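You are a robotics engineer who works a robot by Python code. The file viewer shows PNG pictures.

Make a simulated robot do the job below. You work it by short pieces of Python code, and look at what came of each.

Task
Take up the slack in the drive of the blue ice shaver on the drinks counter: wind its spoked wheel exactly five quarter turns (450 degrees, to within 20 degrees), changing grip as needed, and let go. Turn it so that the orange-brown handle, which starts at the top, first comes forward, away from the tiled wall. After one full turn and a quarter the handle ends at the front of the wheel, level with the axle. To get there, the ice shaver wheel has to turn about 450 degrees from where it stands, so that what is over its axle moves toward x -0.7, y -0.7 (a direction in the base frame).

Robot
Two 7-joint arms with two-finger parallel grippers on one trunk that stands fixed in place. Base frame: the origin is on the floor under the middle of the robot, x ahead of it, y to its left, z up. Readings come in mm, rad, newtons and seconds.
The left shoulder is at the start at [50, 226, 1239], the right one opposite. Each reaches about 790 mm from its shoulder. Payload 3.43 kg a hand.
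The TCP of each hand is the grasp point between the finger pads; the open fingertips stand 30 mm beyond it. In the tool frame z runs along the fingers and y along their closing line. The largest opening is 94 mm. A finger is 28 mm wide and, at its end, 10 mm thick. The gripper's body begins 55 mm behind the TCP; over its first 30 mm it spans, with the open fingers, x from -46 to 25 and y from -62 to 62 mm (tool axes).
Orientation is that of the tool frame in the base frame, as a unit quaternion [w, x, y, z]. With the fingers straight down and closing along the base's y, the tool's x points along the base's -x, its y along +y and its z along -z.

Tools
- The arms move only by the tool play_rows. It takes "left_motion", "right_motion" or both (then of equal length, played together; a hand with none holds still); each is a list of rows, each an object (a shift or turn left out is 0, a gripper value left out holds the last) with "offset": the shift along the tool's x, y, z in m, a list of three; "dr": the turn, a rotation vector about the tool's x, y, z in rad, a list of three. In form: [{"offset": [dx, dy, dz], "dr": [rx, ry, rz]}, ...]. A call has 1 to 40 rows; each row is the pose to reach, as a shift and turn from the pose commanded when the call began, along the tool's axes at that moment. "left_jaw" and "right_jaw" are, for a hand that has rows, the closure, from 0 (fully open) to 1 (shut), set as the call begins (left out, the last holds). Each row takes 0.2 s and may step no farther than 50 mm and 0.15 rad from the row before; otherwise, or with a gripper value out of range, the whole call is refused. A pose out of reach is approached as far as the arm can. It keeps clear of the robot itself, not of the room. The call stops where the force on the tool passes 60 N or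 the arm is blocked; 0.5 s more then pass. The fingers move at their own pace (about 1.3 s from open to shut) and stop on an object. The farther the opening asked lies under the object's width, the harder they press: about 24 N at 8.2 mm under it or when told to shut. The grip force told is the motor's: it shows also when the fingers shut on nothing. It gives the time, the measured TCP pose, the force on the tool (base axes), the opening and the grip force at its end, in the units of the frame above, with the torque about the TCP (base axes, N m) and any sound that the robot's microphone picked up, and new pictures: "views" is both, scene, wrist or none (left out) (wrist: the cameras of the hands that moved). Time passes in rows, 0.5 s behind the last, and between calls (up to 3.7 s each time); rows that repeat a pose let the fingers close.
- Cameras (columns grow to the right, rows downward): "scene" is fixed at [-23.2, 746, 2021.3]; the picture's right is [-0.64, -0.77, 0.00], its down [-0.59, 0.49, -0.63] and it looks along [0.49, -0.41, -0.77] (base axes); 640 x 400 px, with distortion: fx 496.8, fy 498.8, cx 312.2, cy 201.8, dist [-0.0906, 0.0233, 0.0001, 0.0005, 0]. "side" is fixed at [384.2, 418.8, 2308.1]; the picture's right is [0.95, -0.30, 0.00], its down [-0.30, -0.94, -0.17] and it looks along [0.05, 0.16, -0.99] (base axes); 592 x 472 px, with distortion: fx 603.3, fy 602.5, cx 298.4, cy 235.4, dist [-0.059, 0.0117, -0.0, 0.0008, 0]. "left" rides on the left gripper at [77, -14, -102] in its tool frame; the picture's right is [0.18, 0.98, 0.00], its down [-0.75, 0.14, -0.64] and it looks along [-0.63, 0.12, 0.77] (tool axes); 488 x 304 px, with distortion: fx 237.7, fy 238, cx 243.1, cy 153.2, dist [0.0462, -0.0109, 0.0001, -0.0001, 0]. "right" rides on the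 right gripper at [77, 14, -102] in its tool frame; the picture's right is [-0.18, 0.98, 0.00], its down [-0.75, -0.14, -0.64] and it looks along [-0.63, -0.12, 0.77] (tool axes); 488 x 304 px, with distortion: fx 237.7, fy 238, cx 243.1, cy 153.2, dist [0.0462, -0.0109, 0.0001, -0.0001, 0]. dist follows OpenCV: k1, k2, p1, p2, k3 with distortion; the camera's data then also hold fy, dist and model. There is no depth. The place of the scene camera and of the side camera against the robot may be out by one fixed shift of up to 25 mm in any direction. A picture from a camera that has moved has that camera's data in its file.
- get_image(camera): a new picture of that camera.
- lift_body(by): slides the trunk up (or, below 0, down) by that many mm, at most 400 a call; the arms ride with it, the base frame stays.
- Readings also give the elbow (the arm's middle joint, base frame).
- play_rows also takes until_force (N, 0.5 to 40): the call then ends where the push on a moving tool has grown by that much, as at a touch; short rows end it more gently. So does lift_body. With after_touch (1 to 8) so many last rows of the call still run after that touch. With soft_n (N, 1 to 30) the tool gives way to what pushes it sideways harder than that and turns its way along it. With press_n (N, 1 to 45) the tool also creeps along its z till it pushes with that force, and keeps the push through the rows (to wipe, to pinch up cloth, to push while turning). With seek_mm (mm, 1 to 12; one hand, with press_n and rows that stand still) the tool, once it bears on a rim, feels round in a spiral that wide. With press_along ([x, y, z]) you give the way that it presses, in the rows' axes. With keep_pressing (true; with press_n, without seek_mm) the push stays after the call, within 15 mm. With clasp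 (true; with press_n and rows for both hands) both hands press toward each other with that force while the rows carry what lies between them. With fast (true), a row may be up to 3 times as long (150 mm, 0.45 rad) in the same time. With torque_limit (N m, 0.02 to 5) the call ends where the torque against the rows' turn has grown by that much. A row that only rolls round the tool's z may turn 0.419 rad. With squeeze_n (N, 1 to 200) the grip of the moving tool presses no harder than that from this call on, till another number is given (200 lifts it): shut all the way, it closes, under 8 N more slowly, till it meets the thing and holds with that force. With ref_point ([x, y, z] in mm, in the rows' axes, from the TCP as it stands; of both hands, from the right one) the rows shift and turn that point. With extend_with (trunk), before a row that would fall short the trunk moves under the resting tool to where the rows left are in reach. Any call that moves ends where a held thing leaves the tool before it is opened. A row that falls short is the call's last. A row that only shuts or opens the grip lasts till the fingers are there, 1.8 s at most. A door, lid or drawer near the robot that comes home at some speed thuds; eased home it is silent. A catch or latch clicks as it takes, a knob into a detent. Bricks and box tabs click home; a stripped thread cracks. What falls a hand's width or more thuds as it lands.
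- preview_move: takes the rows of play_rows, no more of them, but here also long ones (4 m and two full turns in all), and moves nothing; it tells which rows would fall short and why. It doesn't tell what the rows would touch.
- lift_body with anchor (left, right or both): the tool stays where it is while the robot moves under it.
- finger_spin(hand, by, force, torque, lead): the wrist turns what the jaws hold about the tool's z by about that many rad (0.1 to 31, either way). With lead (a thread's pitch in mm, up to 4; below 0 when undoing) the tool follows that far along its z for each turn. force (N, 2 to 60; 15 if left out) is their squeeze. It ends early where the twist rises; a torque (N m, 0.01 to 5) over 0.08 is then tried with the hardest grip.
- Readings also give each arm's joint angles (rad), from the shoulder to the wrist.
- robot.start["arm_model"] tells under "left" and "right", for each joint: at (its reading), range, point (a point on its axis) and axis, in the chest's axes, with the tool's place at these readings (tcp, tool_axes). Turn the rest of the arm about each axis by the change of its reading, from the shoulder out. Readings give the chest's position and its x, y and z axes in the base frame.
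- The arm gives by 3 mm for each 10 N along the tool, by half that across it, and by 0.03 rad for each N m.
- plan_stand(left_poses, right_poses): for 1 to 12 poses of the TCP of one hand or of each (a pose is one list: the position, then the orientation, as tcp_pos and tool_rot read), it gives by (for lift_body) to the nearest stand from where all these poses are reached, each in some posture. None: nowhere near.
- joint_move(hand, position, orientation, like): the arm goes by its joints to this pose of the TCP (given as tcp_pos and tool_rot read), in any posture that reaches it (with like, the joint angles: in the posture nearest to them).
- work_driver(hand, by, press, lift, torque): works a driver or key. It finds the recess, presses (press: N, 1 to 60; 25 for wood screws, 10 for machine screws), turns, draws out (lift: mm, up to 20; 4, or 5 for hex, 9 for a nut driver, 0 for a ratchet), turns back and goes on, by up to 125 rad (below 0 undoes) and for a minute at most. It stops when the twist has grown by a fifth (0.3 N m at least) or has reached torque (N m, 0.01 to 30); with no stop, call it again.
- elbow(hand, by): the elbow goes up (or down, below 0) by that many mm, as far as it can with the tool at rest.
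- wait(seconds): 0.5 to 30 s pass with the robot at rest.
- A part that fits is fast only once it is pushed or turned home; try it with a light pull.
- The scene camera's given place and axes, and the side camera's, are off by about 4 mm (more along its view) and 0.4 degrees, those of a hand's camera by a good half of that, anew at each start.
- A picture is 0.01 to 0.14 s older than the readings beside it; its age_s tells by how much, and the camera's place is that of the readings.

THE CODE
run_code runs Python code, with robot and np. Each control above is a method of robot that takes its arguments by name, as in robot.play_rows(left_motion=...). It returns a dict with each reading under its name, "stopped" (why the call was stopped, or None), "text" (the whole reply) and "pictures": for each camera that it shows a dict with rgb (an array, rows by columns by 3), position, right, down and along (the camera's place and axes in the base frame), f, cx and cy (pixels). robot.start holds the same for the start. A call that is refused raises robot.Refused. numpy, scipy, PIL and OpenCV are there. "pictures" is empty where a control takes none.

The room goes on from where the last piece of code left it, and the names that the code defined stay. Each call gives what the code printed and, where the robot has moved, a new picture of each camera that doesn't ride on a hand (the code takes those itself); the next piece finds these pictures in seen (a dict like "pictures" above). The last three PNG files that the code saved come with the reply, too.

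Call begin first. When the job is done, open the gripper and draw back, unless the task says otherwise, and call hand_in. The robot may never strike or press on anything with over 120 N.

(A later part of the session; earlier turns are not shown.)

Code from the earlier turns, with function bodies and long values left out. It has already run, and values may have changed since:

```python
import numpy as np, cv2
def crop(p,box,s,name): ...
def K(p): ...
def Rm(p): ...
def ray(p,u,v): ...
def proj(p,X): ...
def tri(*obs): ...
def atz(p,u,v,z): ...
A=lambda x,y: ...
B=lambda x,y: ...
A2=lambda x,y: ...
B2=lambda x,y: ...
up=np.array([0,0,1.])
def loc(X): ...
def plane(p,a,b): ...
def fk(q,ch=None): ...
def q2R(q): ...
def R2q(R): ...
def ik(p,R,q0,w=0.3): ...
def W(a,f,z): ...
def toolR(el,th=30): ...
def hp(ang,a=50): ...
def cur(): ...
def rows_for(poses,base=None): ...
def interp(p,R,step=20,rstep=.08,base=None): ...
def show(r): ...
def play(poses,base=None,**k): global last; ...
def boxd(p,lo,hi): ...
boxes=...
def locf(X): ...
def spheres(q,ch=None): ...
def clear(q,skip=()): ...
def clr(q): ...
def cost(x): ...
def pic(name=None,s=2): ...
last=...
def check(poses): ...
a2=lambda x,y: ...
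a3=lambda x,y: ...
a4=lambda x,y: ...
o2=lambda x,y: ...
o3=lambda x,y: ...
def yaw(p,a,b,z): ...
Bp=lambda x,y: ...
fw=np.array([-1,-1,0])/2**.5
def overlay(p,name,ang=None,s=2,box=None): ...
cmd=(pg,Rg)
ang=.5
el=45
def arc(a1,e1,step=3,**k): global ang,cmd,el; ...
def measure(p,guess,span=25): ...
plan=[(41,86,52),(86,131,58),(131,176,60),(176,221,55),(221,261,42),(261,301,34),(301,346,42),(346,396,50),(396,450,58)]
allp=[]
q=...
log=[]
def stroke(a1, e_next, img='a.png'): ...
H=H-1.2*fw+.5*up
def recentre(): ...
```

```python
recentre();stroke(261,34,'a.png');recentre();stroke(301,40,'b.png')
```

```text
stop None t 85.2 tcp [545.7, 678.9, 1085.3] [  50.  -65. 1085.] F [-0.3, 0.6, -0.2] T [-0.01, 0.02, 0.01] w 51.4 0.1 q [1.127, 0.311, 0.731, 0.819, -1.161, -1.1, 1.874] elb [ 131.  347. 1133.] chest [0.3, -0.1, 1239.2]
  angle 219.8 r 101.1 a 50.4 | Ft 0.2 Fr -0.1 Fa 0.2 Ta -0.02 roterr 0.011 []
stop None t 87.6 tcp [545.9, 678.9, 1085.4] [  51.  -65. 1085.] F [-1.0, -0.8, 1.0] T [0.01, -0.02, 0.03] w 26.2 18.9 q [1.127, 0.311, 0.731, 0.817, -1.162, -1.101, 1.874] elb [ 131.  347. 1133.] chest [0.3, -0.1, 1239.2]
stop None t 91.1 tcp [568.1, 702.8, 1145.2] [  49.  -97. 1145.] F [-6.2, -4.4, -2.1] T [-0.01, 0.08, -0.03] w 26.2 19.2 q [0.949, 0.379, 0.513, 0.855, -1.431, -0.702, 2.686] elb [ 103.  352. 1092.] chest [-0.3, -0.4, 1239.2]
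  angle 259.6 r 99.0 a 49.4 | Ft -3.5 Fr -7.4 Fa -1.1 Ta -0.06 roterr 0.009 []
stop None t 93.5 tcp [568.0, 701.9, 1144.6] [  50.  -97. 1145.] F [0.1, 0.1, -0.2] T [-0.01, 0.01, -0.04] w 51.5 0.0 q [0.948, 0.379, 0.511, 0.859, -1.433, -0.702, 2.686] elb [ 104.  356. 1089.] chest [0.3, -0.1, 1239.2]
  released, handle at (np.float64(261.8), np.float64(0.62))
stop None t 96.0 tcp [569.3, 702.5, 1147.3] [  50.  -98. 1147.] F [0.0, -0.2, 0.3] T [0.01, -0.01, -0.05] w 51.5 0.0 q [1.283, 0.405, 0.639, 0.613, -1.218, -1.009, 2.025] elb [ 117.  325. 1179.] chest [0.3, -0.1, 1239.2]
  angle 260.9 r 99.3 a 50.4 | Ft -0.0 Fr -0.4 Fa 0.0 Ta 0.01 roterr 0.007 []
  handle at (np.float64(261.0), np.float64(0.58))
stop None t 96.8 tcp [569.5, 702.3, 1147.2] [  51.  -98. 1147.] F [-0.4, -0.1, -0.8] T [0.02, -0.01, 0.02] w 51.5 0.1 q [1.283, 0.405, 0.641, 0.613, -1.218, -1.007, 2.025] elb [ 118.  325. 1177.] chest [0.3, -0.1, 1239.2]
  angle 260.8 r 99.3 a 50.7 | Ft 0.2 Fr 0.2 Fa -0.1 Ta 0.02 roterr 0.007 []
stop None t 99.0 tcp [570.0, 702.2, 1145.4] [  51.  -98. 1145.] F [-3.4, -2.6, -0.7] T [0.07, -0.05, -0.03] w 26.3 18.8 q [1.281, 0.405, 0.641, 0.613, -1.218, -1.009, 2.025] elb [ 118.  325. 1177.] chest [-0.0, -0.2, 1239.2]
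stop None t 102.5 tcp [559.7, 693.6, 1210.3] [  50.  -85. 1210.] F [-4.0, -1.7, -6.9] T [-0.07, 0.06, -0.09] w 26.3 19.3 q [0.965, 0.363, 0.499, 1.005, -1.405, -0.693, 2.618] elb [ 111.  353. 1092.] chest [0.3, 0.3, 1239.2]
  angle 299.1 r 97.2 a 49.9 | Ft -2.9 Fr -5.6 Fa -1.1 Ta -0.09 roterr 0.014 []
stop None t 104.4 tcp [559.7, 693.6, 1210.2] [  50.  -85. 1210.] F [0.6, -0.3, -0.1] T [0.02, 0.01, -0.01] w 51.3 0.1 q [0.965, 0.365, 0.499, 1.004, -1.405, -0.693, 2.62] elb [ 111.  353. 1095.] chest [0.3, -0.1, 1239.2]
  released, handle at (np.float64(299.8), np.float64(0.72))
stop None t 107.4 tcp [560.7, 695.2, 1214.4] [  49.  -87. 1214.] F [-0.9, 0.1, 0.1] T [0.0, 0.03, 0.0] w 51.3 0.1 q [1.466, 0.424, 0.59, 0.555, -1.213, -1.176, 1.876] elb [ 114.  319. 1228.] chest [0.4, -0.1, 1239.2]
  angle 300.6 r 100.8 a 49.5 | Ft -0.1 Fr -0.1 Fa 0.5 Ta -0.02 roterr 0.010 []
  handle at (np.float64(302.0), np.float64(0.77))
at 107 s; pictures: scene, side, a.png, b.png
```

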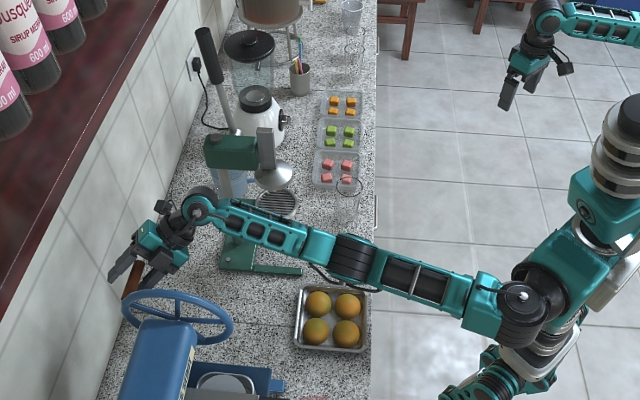

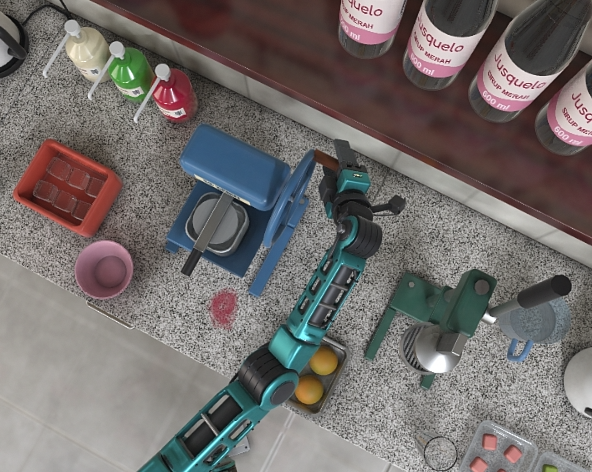

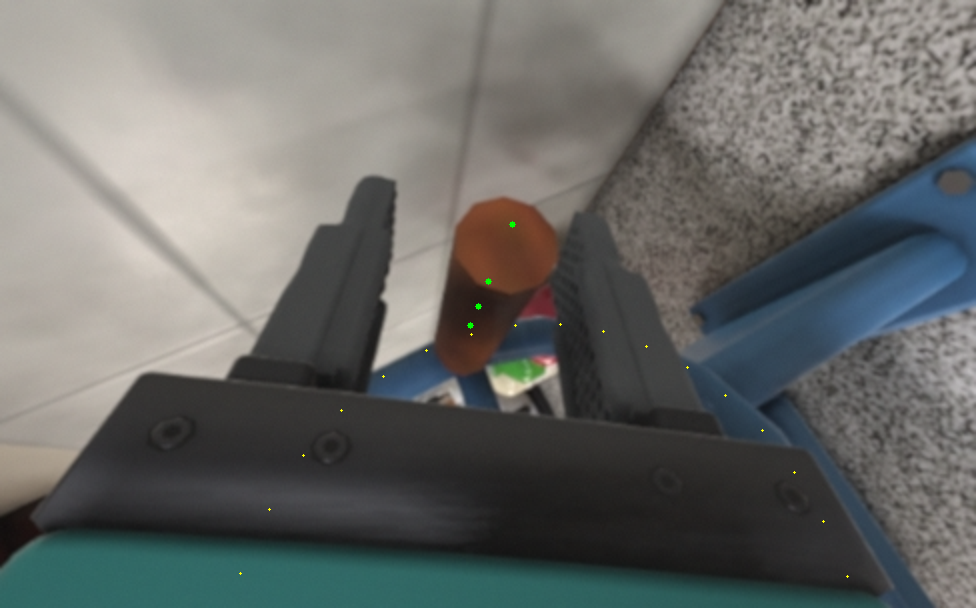

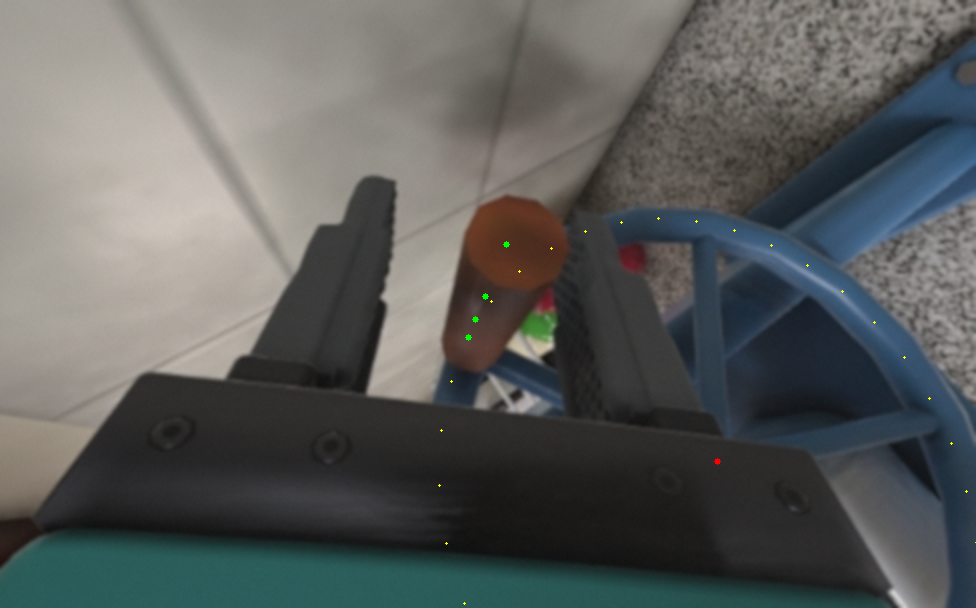

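```python
H=H+1.5*fw;RAD=100
log[-1]=301
recentre();stroke(346,50,'a.png');recentre();stroke(396,60,'b.png')
```

```text
stop None t 108.2 tcp [559.7, 692.8, 1213.5] [  50.  -86. 1214.] F [-0.6, -0.5, -1.1] T [0.04, 0.01, -0.02] w 51.3 0.1 q [1.445, 0.412, 0.597, 0.597, -1.204, -1.182, 1.855] elb [ 120.  318. 1222.] chest [0.3, -0.1, 1239.2]
  angle 300.5 r 99.6 a 50.5 | Ft -0.1 Fr 0.1 Fa 0.0 Ta 0.02 roterr 0.009 []
stop None t 110.6 tcp [558.7, 692.4, 1212.4] [  50.  -85. 1212.] F [-4.5, -3.9, -0.9] T [0.07, -0.04, -0.04] w 26.5 19.0 q [1.445, 0.412, 0.599, 0.597, -1.204, -1.185, 1.854] elb [ 120.  319. 1222.] chest [-0.0, -0.2, 1239.2]
stop None t 114.4 tcp [517.3, 649.7, 1255.8] [  51.  -25. 1256.] F [-2.3, -0.6, -16.2] T [0.05, 0.13, 0.01] w 26.5 19.1 q [0.916, 0.201, 0.585, 1.419, -1.196, -0.752, 2.159] elb [ 138.  380. 1074.] chest [0.3, 1.5, 1240.5]
  angle 344.7 r 96.2 a 51.0 | Ft -2.1 Fr -14.0 Fa -0.7 Ta -0.06 roterr 0.019 []
stop None t 116.8 tcp [515.4, 649.6, 1257.8] [  50.  -24. 1258.] F [-0.2, 0.8, -1.3] T [0.0, -0.01, -0.04] w 51.4 0.0 q [0.915, 0.202, 0.586, 1.419, -1.197, -0.749, 2.162] elb [ 140.  381. 1071.] chest [-0.5, -0.7, 1239.3]
  released, handle at (np.float64(346.8), np.float64(0.8))
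stop None t 120.2 tcp [515.6, 649.7, 1259.7] [  50.  -24. 1260.] F [-0.6, 0.0, 0.1] T [0.0, 0.03, 0.02] w 51.4 0.1 q [1.468, 0.309, 0.609, 0.887, -1.211, -1.477, 1.548] elb [ 151.  330. 1227.] chest [-0.5, -0.7, 1239.3]
  angle 345.9 r 99.7 a 49.8 | Ft -0.0 Fr -0.2 Fa -0.1 Ta -0.02 roterr 0.008 []
  handle at (np.float64(344.0), np.float64(0.79))
stop None t 121.0 tcp [518.6, 650.4, 1258.3] [  51.  -27. 1258.] F [0.1, -0.1, -0.1] T [-0.02, 0.0, -0.03] w 51.4 0.1 q [1.473, 0.318, 0.607, 0.86, -1.21, -1.466, 1.562] elb [ 146.  329. 1226.] chest [-0.5, -0.8, 1239.3]
  angle 344.3 r 99.0 a 51.4 | Ft 0.0 Fr 0.3 Fa 0.1 Ta -0.01 roterr 0.005 []
stop None t 123.2 tcp [519.7, 649.8, 1256.9] [  53.  -27. 1257.] F [-1.5, -1.0, 0.1] T [0.06, -0.02, -0.01] w 26.0 19.4 q [1.47, 0.316, 0.609, 0.866, -1.21, -1.47, 1.559] elb [ 146.  330. 1228.] chest [-0.4, -0.4, 1239.3]
stop None t 127.5 tcp [459.0, 592.5, 1242.6] [  50.   56. 1243.] F [3.4, 4.2, -3.8] T [0.03, 0.01, 0.03] w 26.0 18.4 q [0.771, 0.021, 0.607, 1.808, -1.089, -0.85, 1.908] elb [ 167.  435. 1036.] chest [1.1, 0.9, 1240.0]
  angle 35.3 r 97.5 a 50.2 | Ft -1.9 Fr -6.5 Fa -0.5 Ta 0.01 roterr 0.011 []
stop None t 129.5 tcp [457.2, 591.9, 1244.3] [  49.   58. 1244.] F [-0.3, 0.4, 0.6] T [-0.02, 0.04, 0.01] w 51.3 0.0 q [0.773, 0.021, 0.607, 1.808, -1.089, -0.852, 1.906] elb [ 167.  434. 1034.] chest [-1.1, 0.2, 1240.0]
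  released, handle at (np.float64(395.5), np.float64(0.79))
stop None t 133.4 tcp [457.7, 589.1, 1244.7] [  52.   60. 1245.] F [-0.5, -0.1, 0.3] T [-0.01, 0.01, 0.0] w 51.3 0.1 q [1.342, 0.155, 0.646, 1.288, -1.293, -1.71, 1.262] elb [ 186.  354. 1189.] chest [-1.1, 0.1, 1240.0]
  angle 36.1 r 101.1 a 51.7 | Ft -0.3 Fr -0.2 Fa -0.2 Ta -0.01 roterr 0.010 []
  handle at (np.float64(393.8), np.float64(0.73))
at 133 s; pictures: scene, side, a.png, b.png
```

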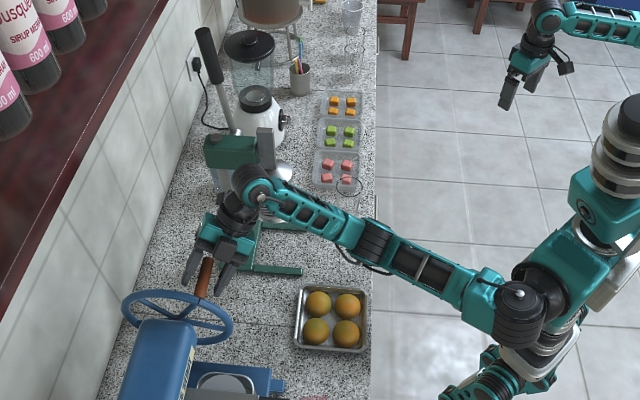

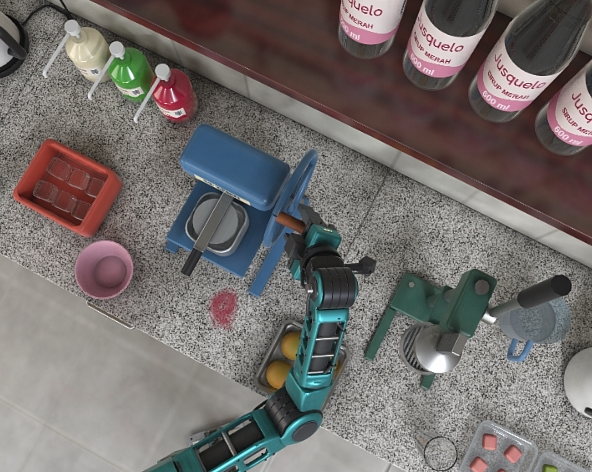

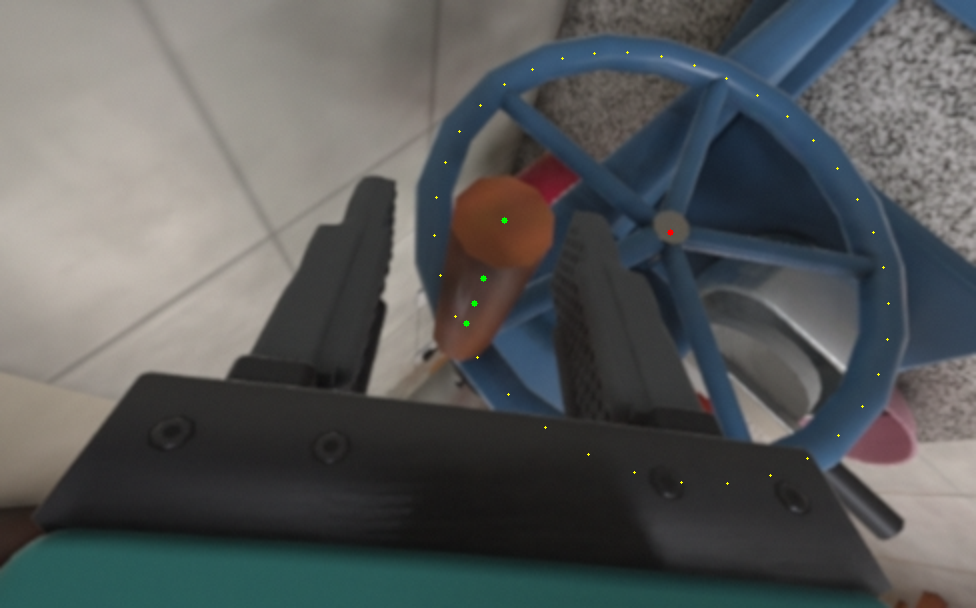

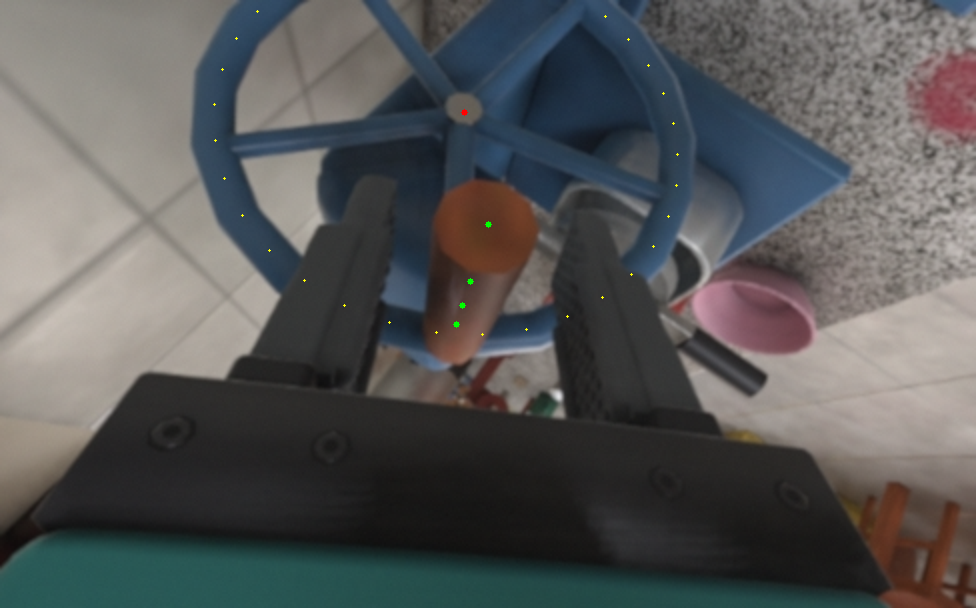

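```python
log[-1]=394.5
recentre();stroke(451.5,None,'a.png')
```

```text
stop None t 134.1 tcp [457.6, 591.8, 1245.9] [  50.   58. 1246.] F [-0.3, 0.4, -0.5] T [0.01, -0.02, -0.02] w 51.3 0.0 q [1.349, 0.159, 0.646, 1.278, -1.292, -1.709, 1.265] elb [ 189.  355. 1192.] chest [-1.1, 0.2, 1240.0]
  angle 34.9 r 101.0 a 49.7 | Ft 0.3 Fr 0.5 Fa -0.1 Ta 0.02 roterr 0.009 []
stop None t 136.3 tcp [457.6, 591.9, 1245.9] [  50.   58. 1246.] F [-0.9, 1.1, -0.3] T [0.01, 0.0, -0.01] w 26.4 19.0 q [1.349, 0.159, 0.646, 1.278, -1.292, -1.709, 1.265] elb [ 189.  355. 1192.] chest [-1.1, 0.2, 1240.0]
stop None t 140.9 tcp [426.5, 558.5, 1163.1] [  51.  103. 1163.] F [-1.9, -2.6, 1.7] T [0.06, -0.18, -0.03] w 26.4 18.7 q [0.565, -0.138, 0.653, 1.957, -1.117, -0.82, 1.95] elb [170. 500. 992.] chest [0.1, -0.1, 1240.0]
  angle 89.9 r 103.3 a 51.3 | Ft -1.8 Fr 4.0 Fa 0.7 Ta 0.17 roterr 0.009 []
stop None t 143.3 tcp [426.5, 558.4, 1162.6] [  51.  103. 1163.] F [-0.5, 1.2, -0.2] T [-0.01, -0.02, -0.02] w 51.6 0.0 q [0.562, -0.14, 0.651, 1.958, -1.121, -0.815, 1.957] elb [165. 502. 993.] chest [0.3, 0.1, 1240.0]
  released, handle at (np.float64(450.2), np.float64(0.79))
  handle at (np.float64(450.2), np.float64(0.8))
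at 143 s; pictures: scene, side, a.png
```

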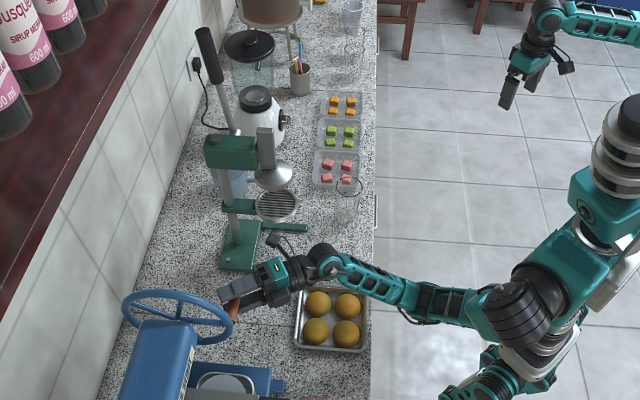

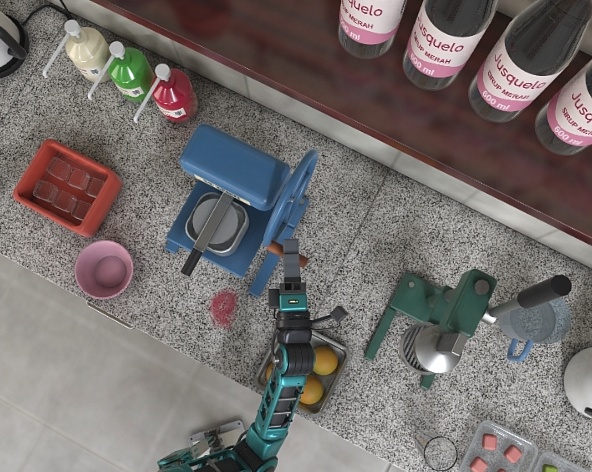

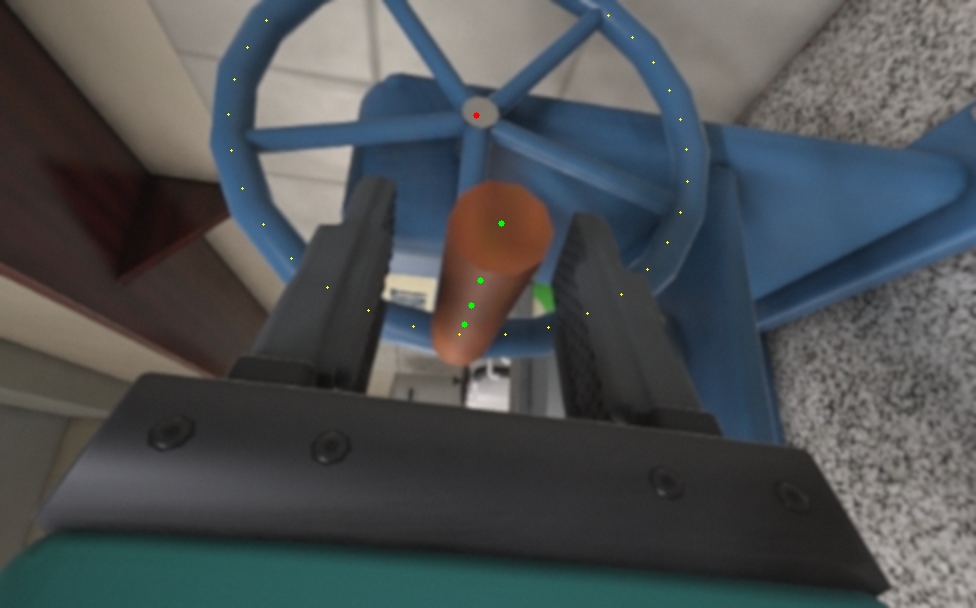

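```python
play([cmd]*5,base=cmd,left_jaw=0.)
arc(451,30,until_force=10)
Rr_=toolR(30);p1=cmd[0]-80*Rr_[:,2]
ps=interp(p1,Rr_,step=10,base=cmd);ps+=interp(W(105,200,1370),toolR(30,20),step=15,base=ps[-1]);check(ps)
```

```text
stop None t 145.3 tcp [425.5, 558.9, 1162.8] [  50.  104. 1163.] F [0.4, -0.1, 0.7] T [-0.02, 0.02, -0.02] w 93.8 0.0 q [0.562, -0.14, 0.651, 1.958, -1.121, -0.815, 1.957] elb [165. 502. 993.] chest [0.3, 0.1, 1240.0]
stop None t 147.7 tcp [426.6, 561.6, 1161.6] [  49.  101. 1162.] F [-0.2, 0.3, 0.4] T [0.0, -0.04, -0.01] w 93.8 0.1 q [0.822, -0.099, 0.681, 1.892, -1.07, -1.269, 1.478] elb [ 201.  451. 1046.] chest [0.3, 0.1, 1240.0]
  angle 90.8 r 101.0 a 49.1 | Ft -0.0 Fr 0.4 Fa 0.5 Ta 0.03 roterr 0.008 []
{'shelf': np.float64(200.0), 'juicer': np.float64(68.0), 'lever': np.float64(183.0), 'wheel': np.float64(19.0), 'shaver': np.float64(32.0), 'wall': np.float64(282.0), 'counter': np.float64(41.0), 'head': np.float64(187.0)} [ 1.33 -0.13  0.34  1.97 -1.29 -1.76  1.12] 0.0
every row is in reach
at 148 s; pictures: scene, side
```

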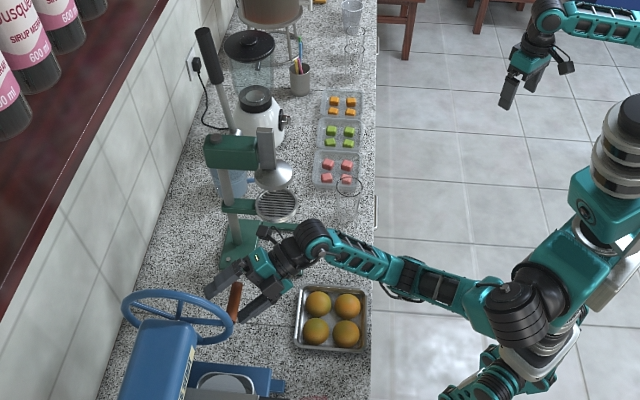

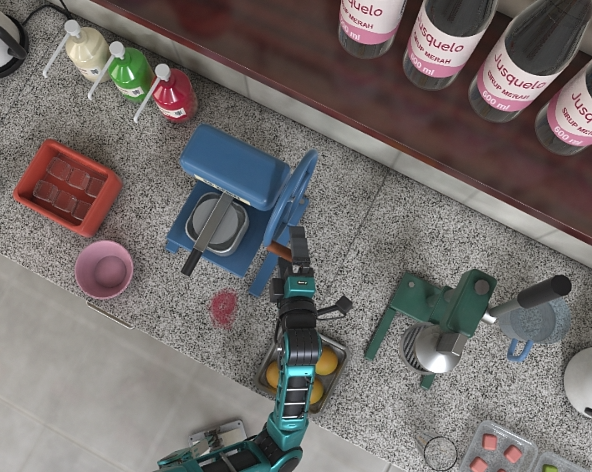

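```python
play(ps,base=cmd)
last=robot.wait(seconds=5)
Lf=pic();print(measure(Lf,450));overlay(Lf,'a.png',450)
F1={k:robot.get_image(camera=k)['pictures'][k] for k in ('scene','side')}
crop(F1['scene'],(100,230,300,400),5,'b.png');crop(F1['side'],(150,110,370,320),5,'c.png')
```

```text
stop None t 152.2 tcp [396.4, 452.6, 1370.0] [ 105.  199. 1370.] F [0.3, -0.7, -0.3] T [-0.01, 0.03, -0.01] w 93.8 0.1 q [1.347, -0.175, 0.374, 1.962, -1.319, -1.71, 1.103] elb [ 264.  426. 1190.] chest [-0.1, 0.3, 1238.8]
(np.float64(449.8), np.float64(0.8))
at 157 s; pictures: scene, side, a.png, b.png, c.png
```

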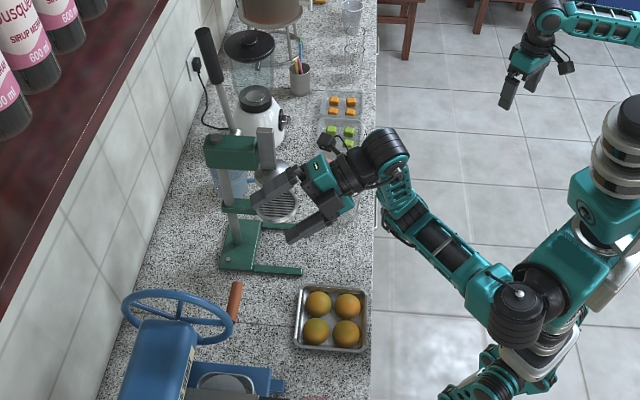

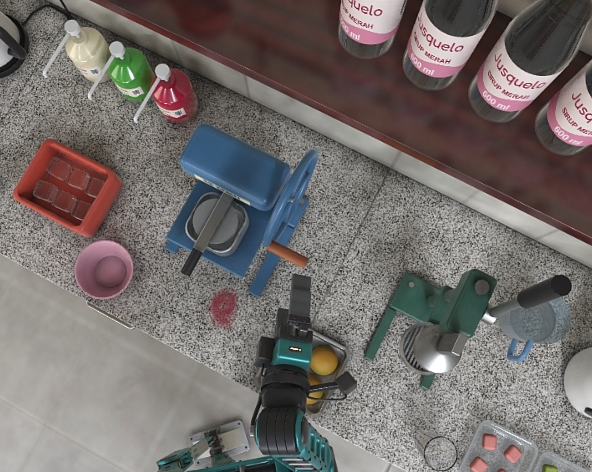

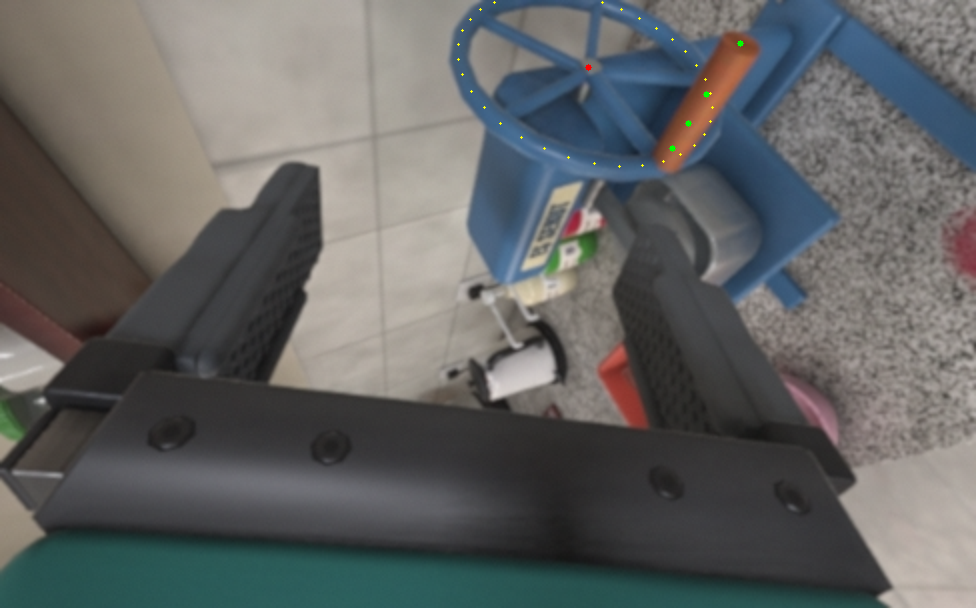

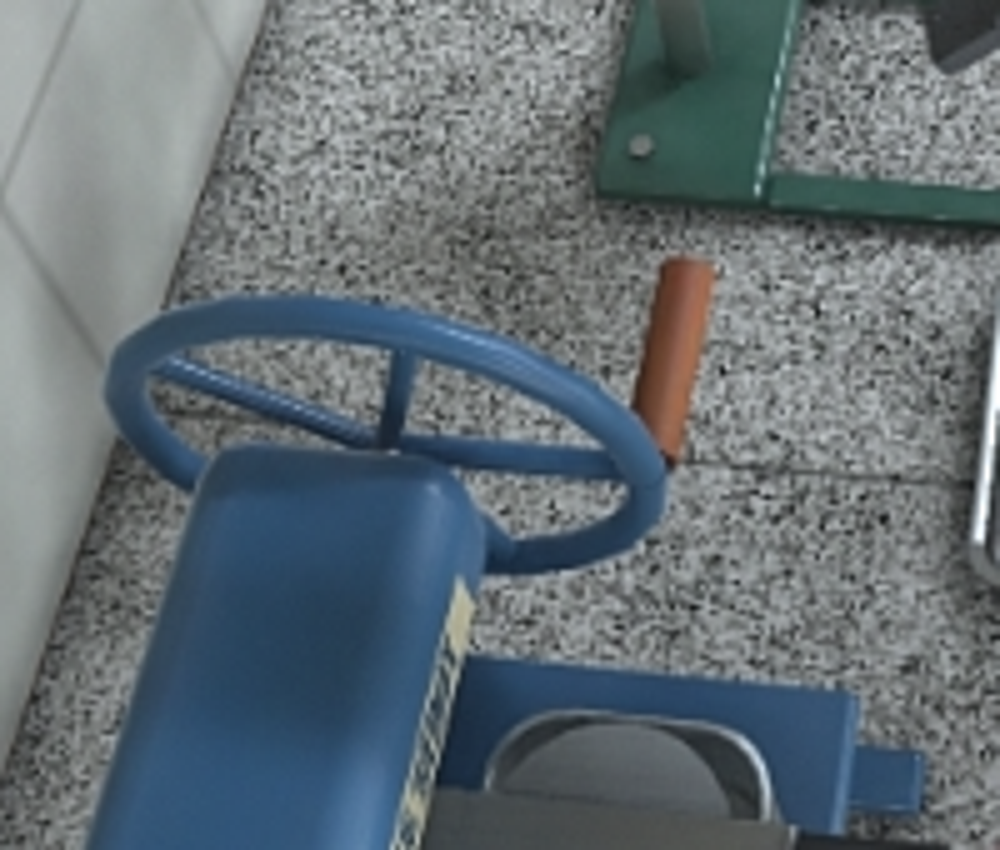

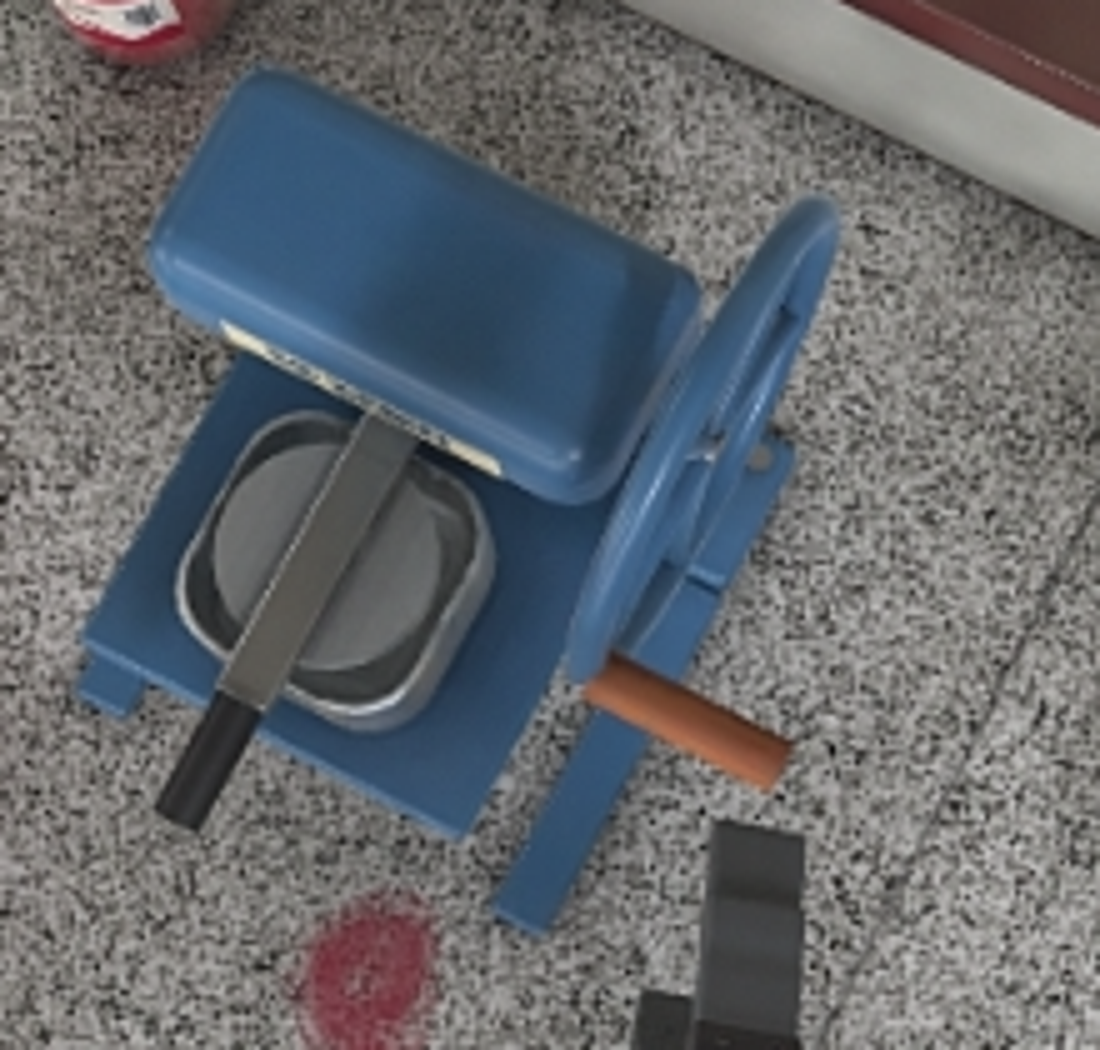

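Request:
hand_in()

```text
Handed in.
```

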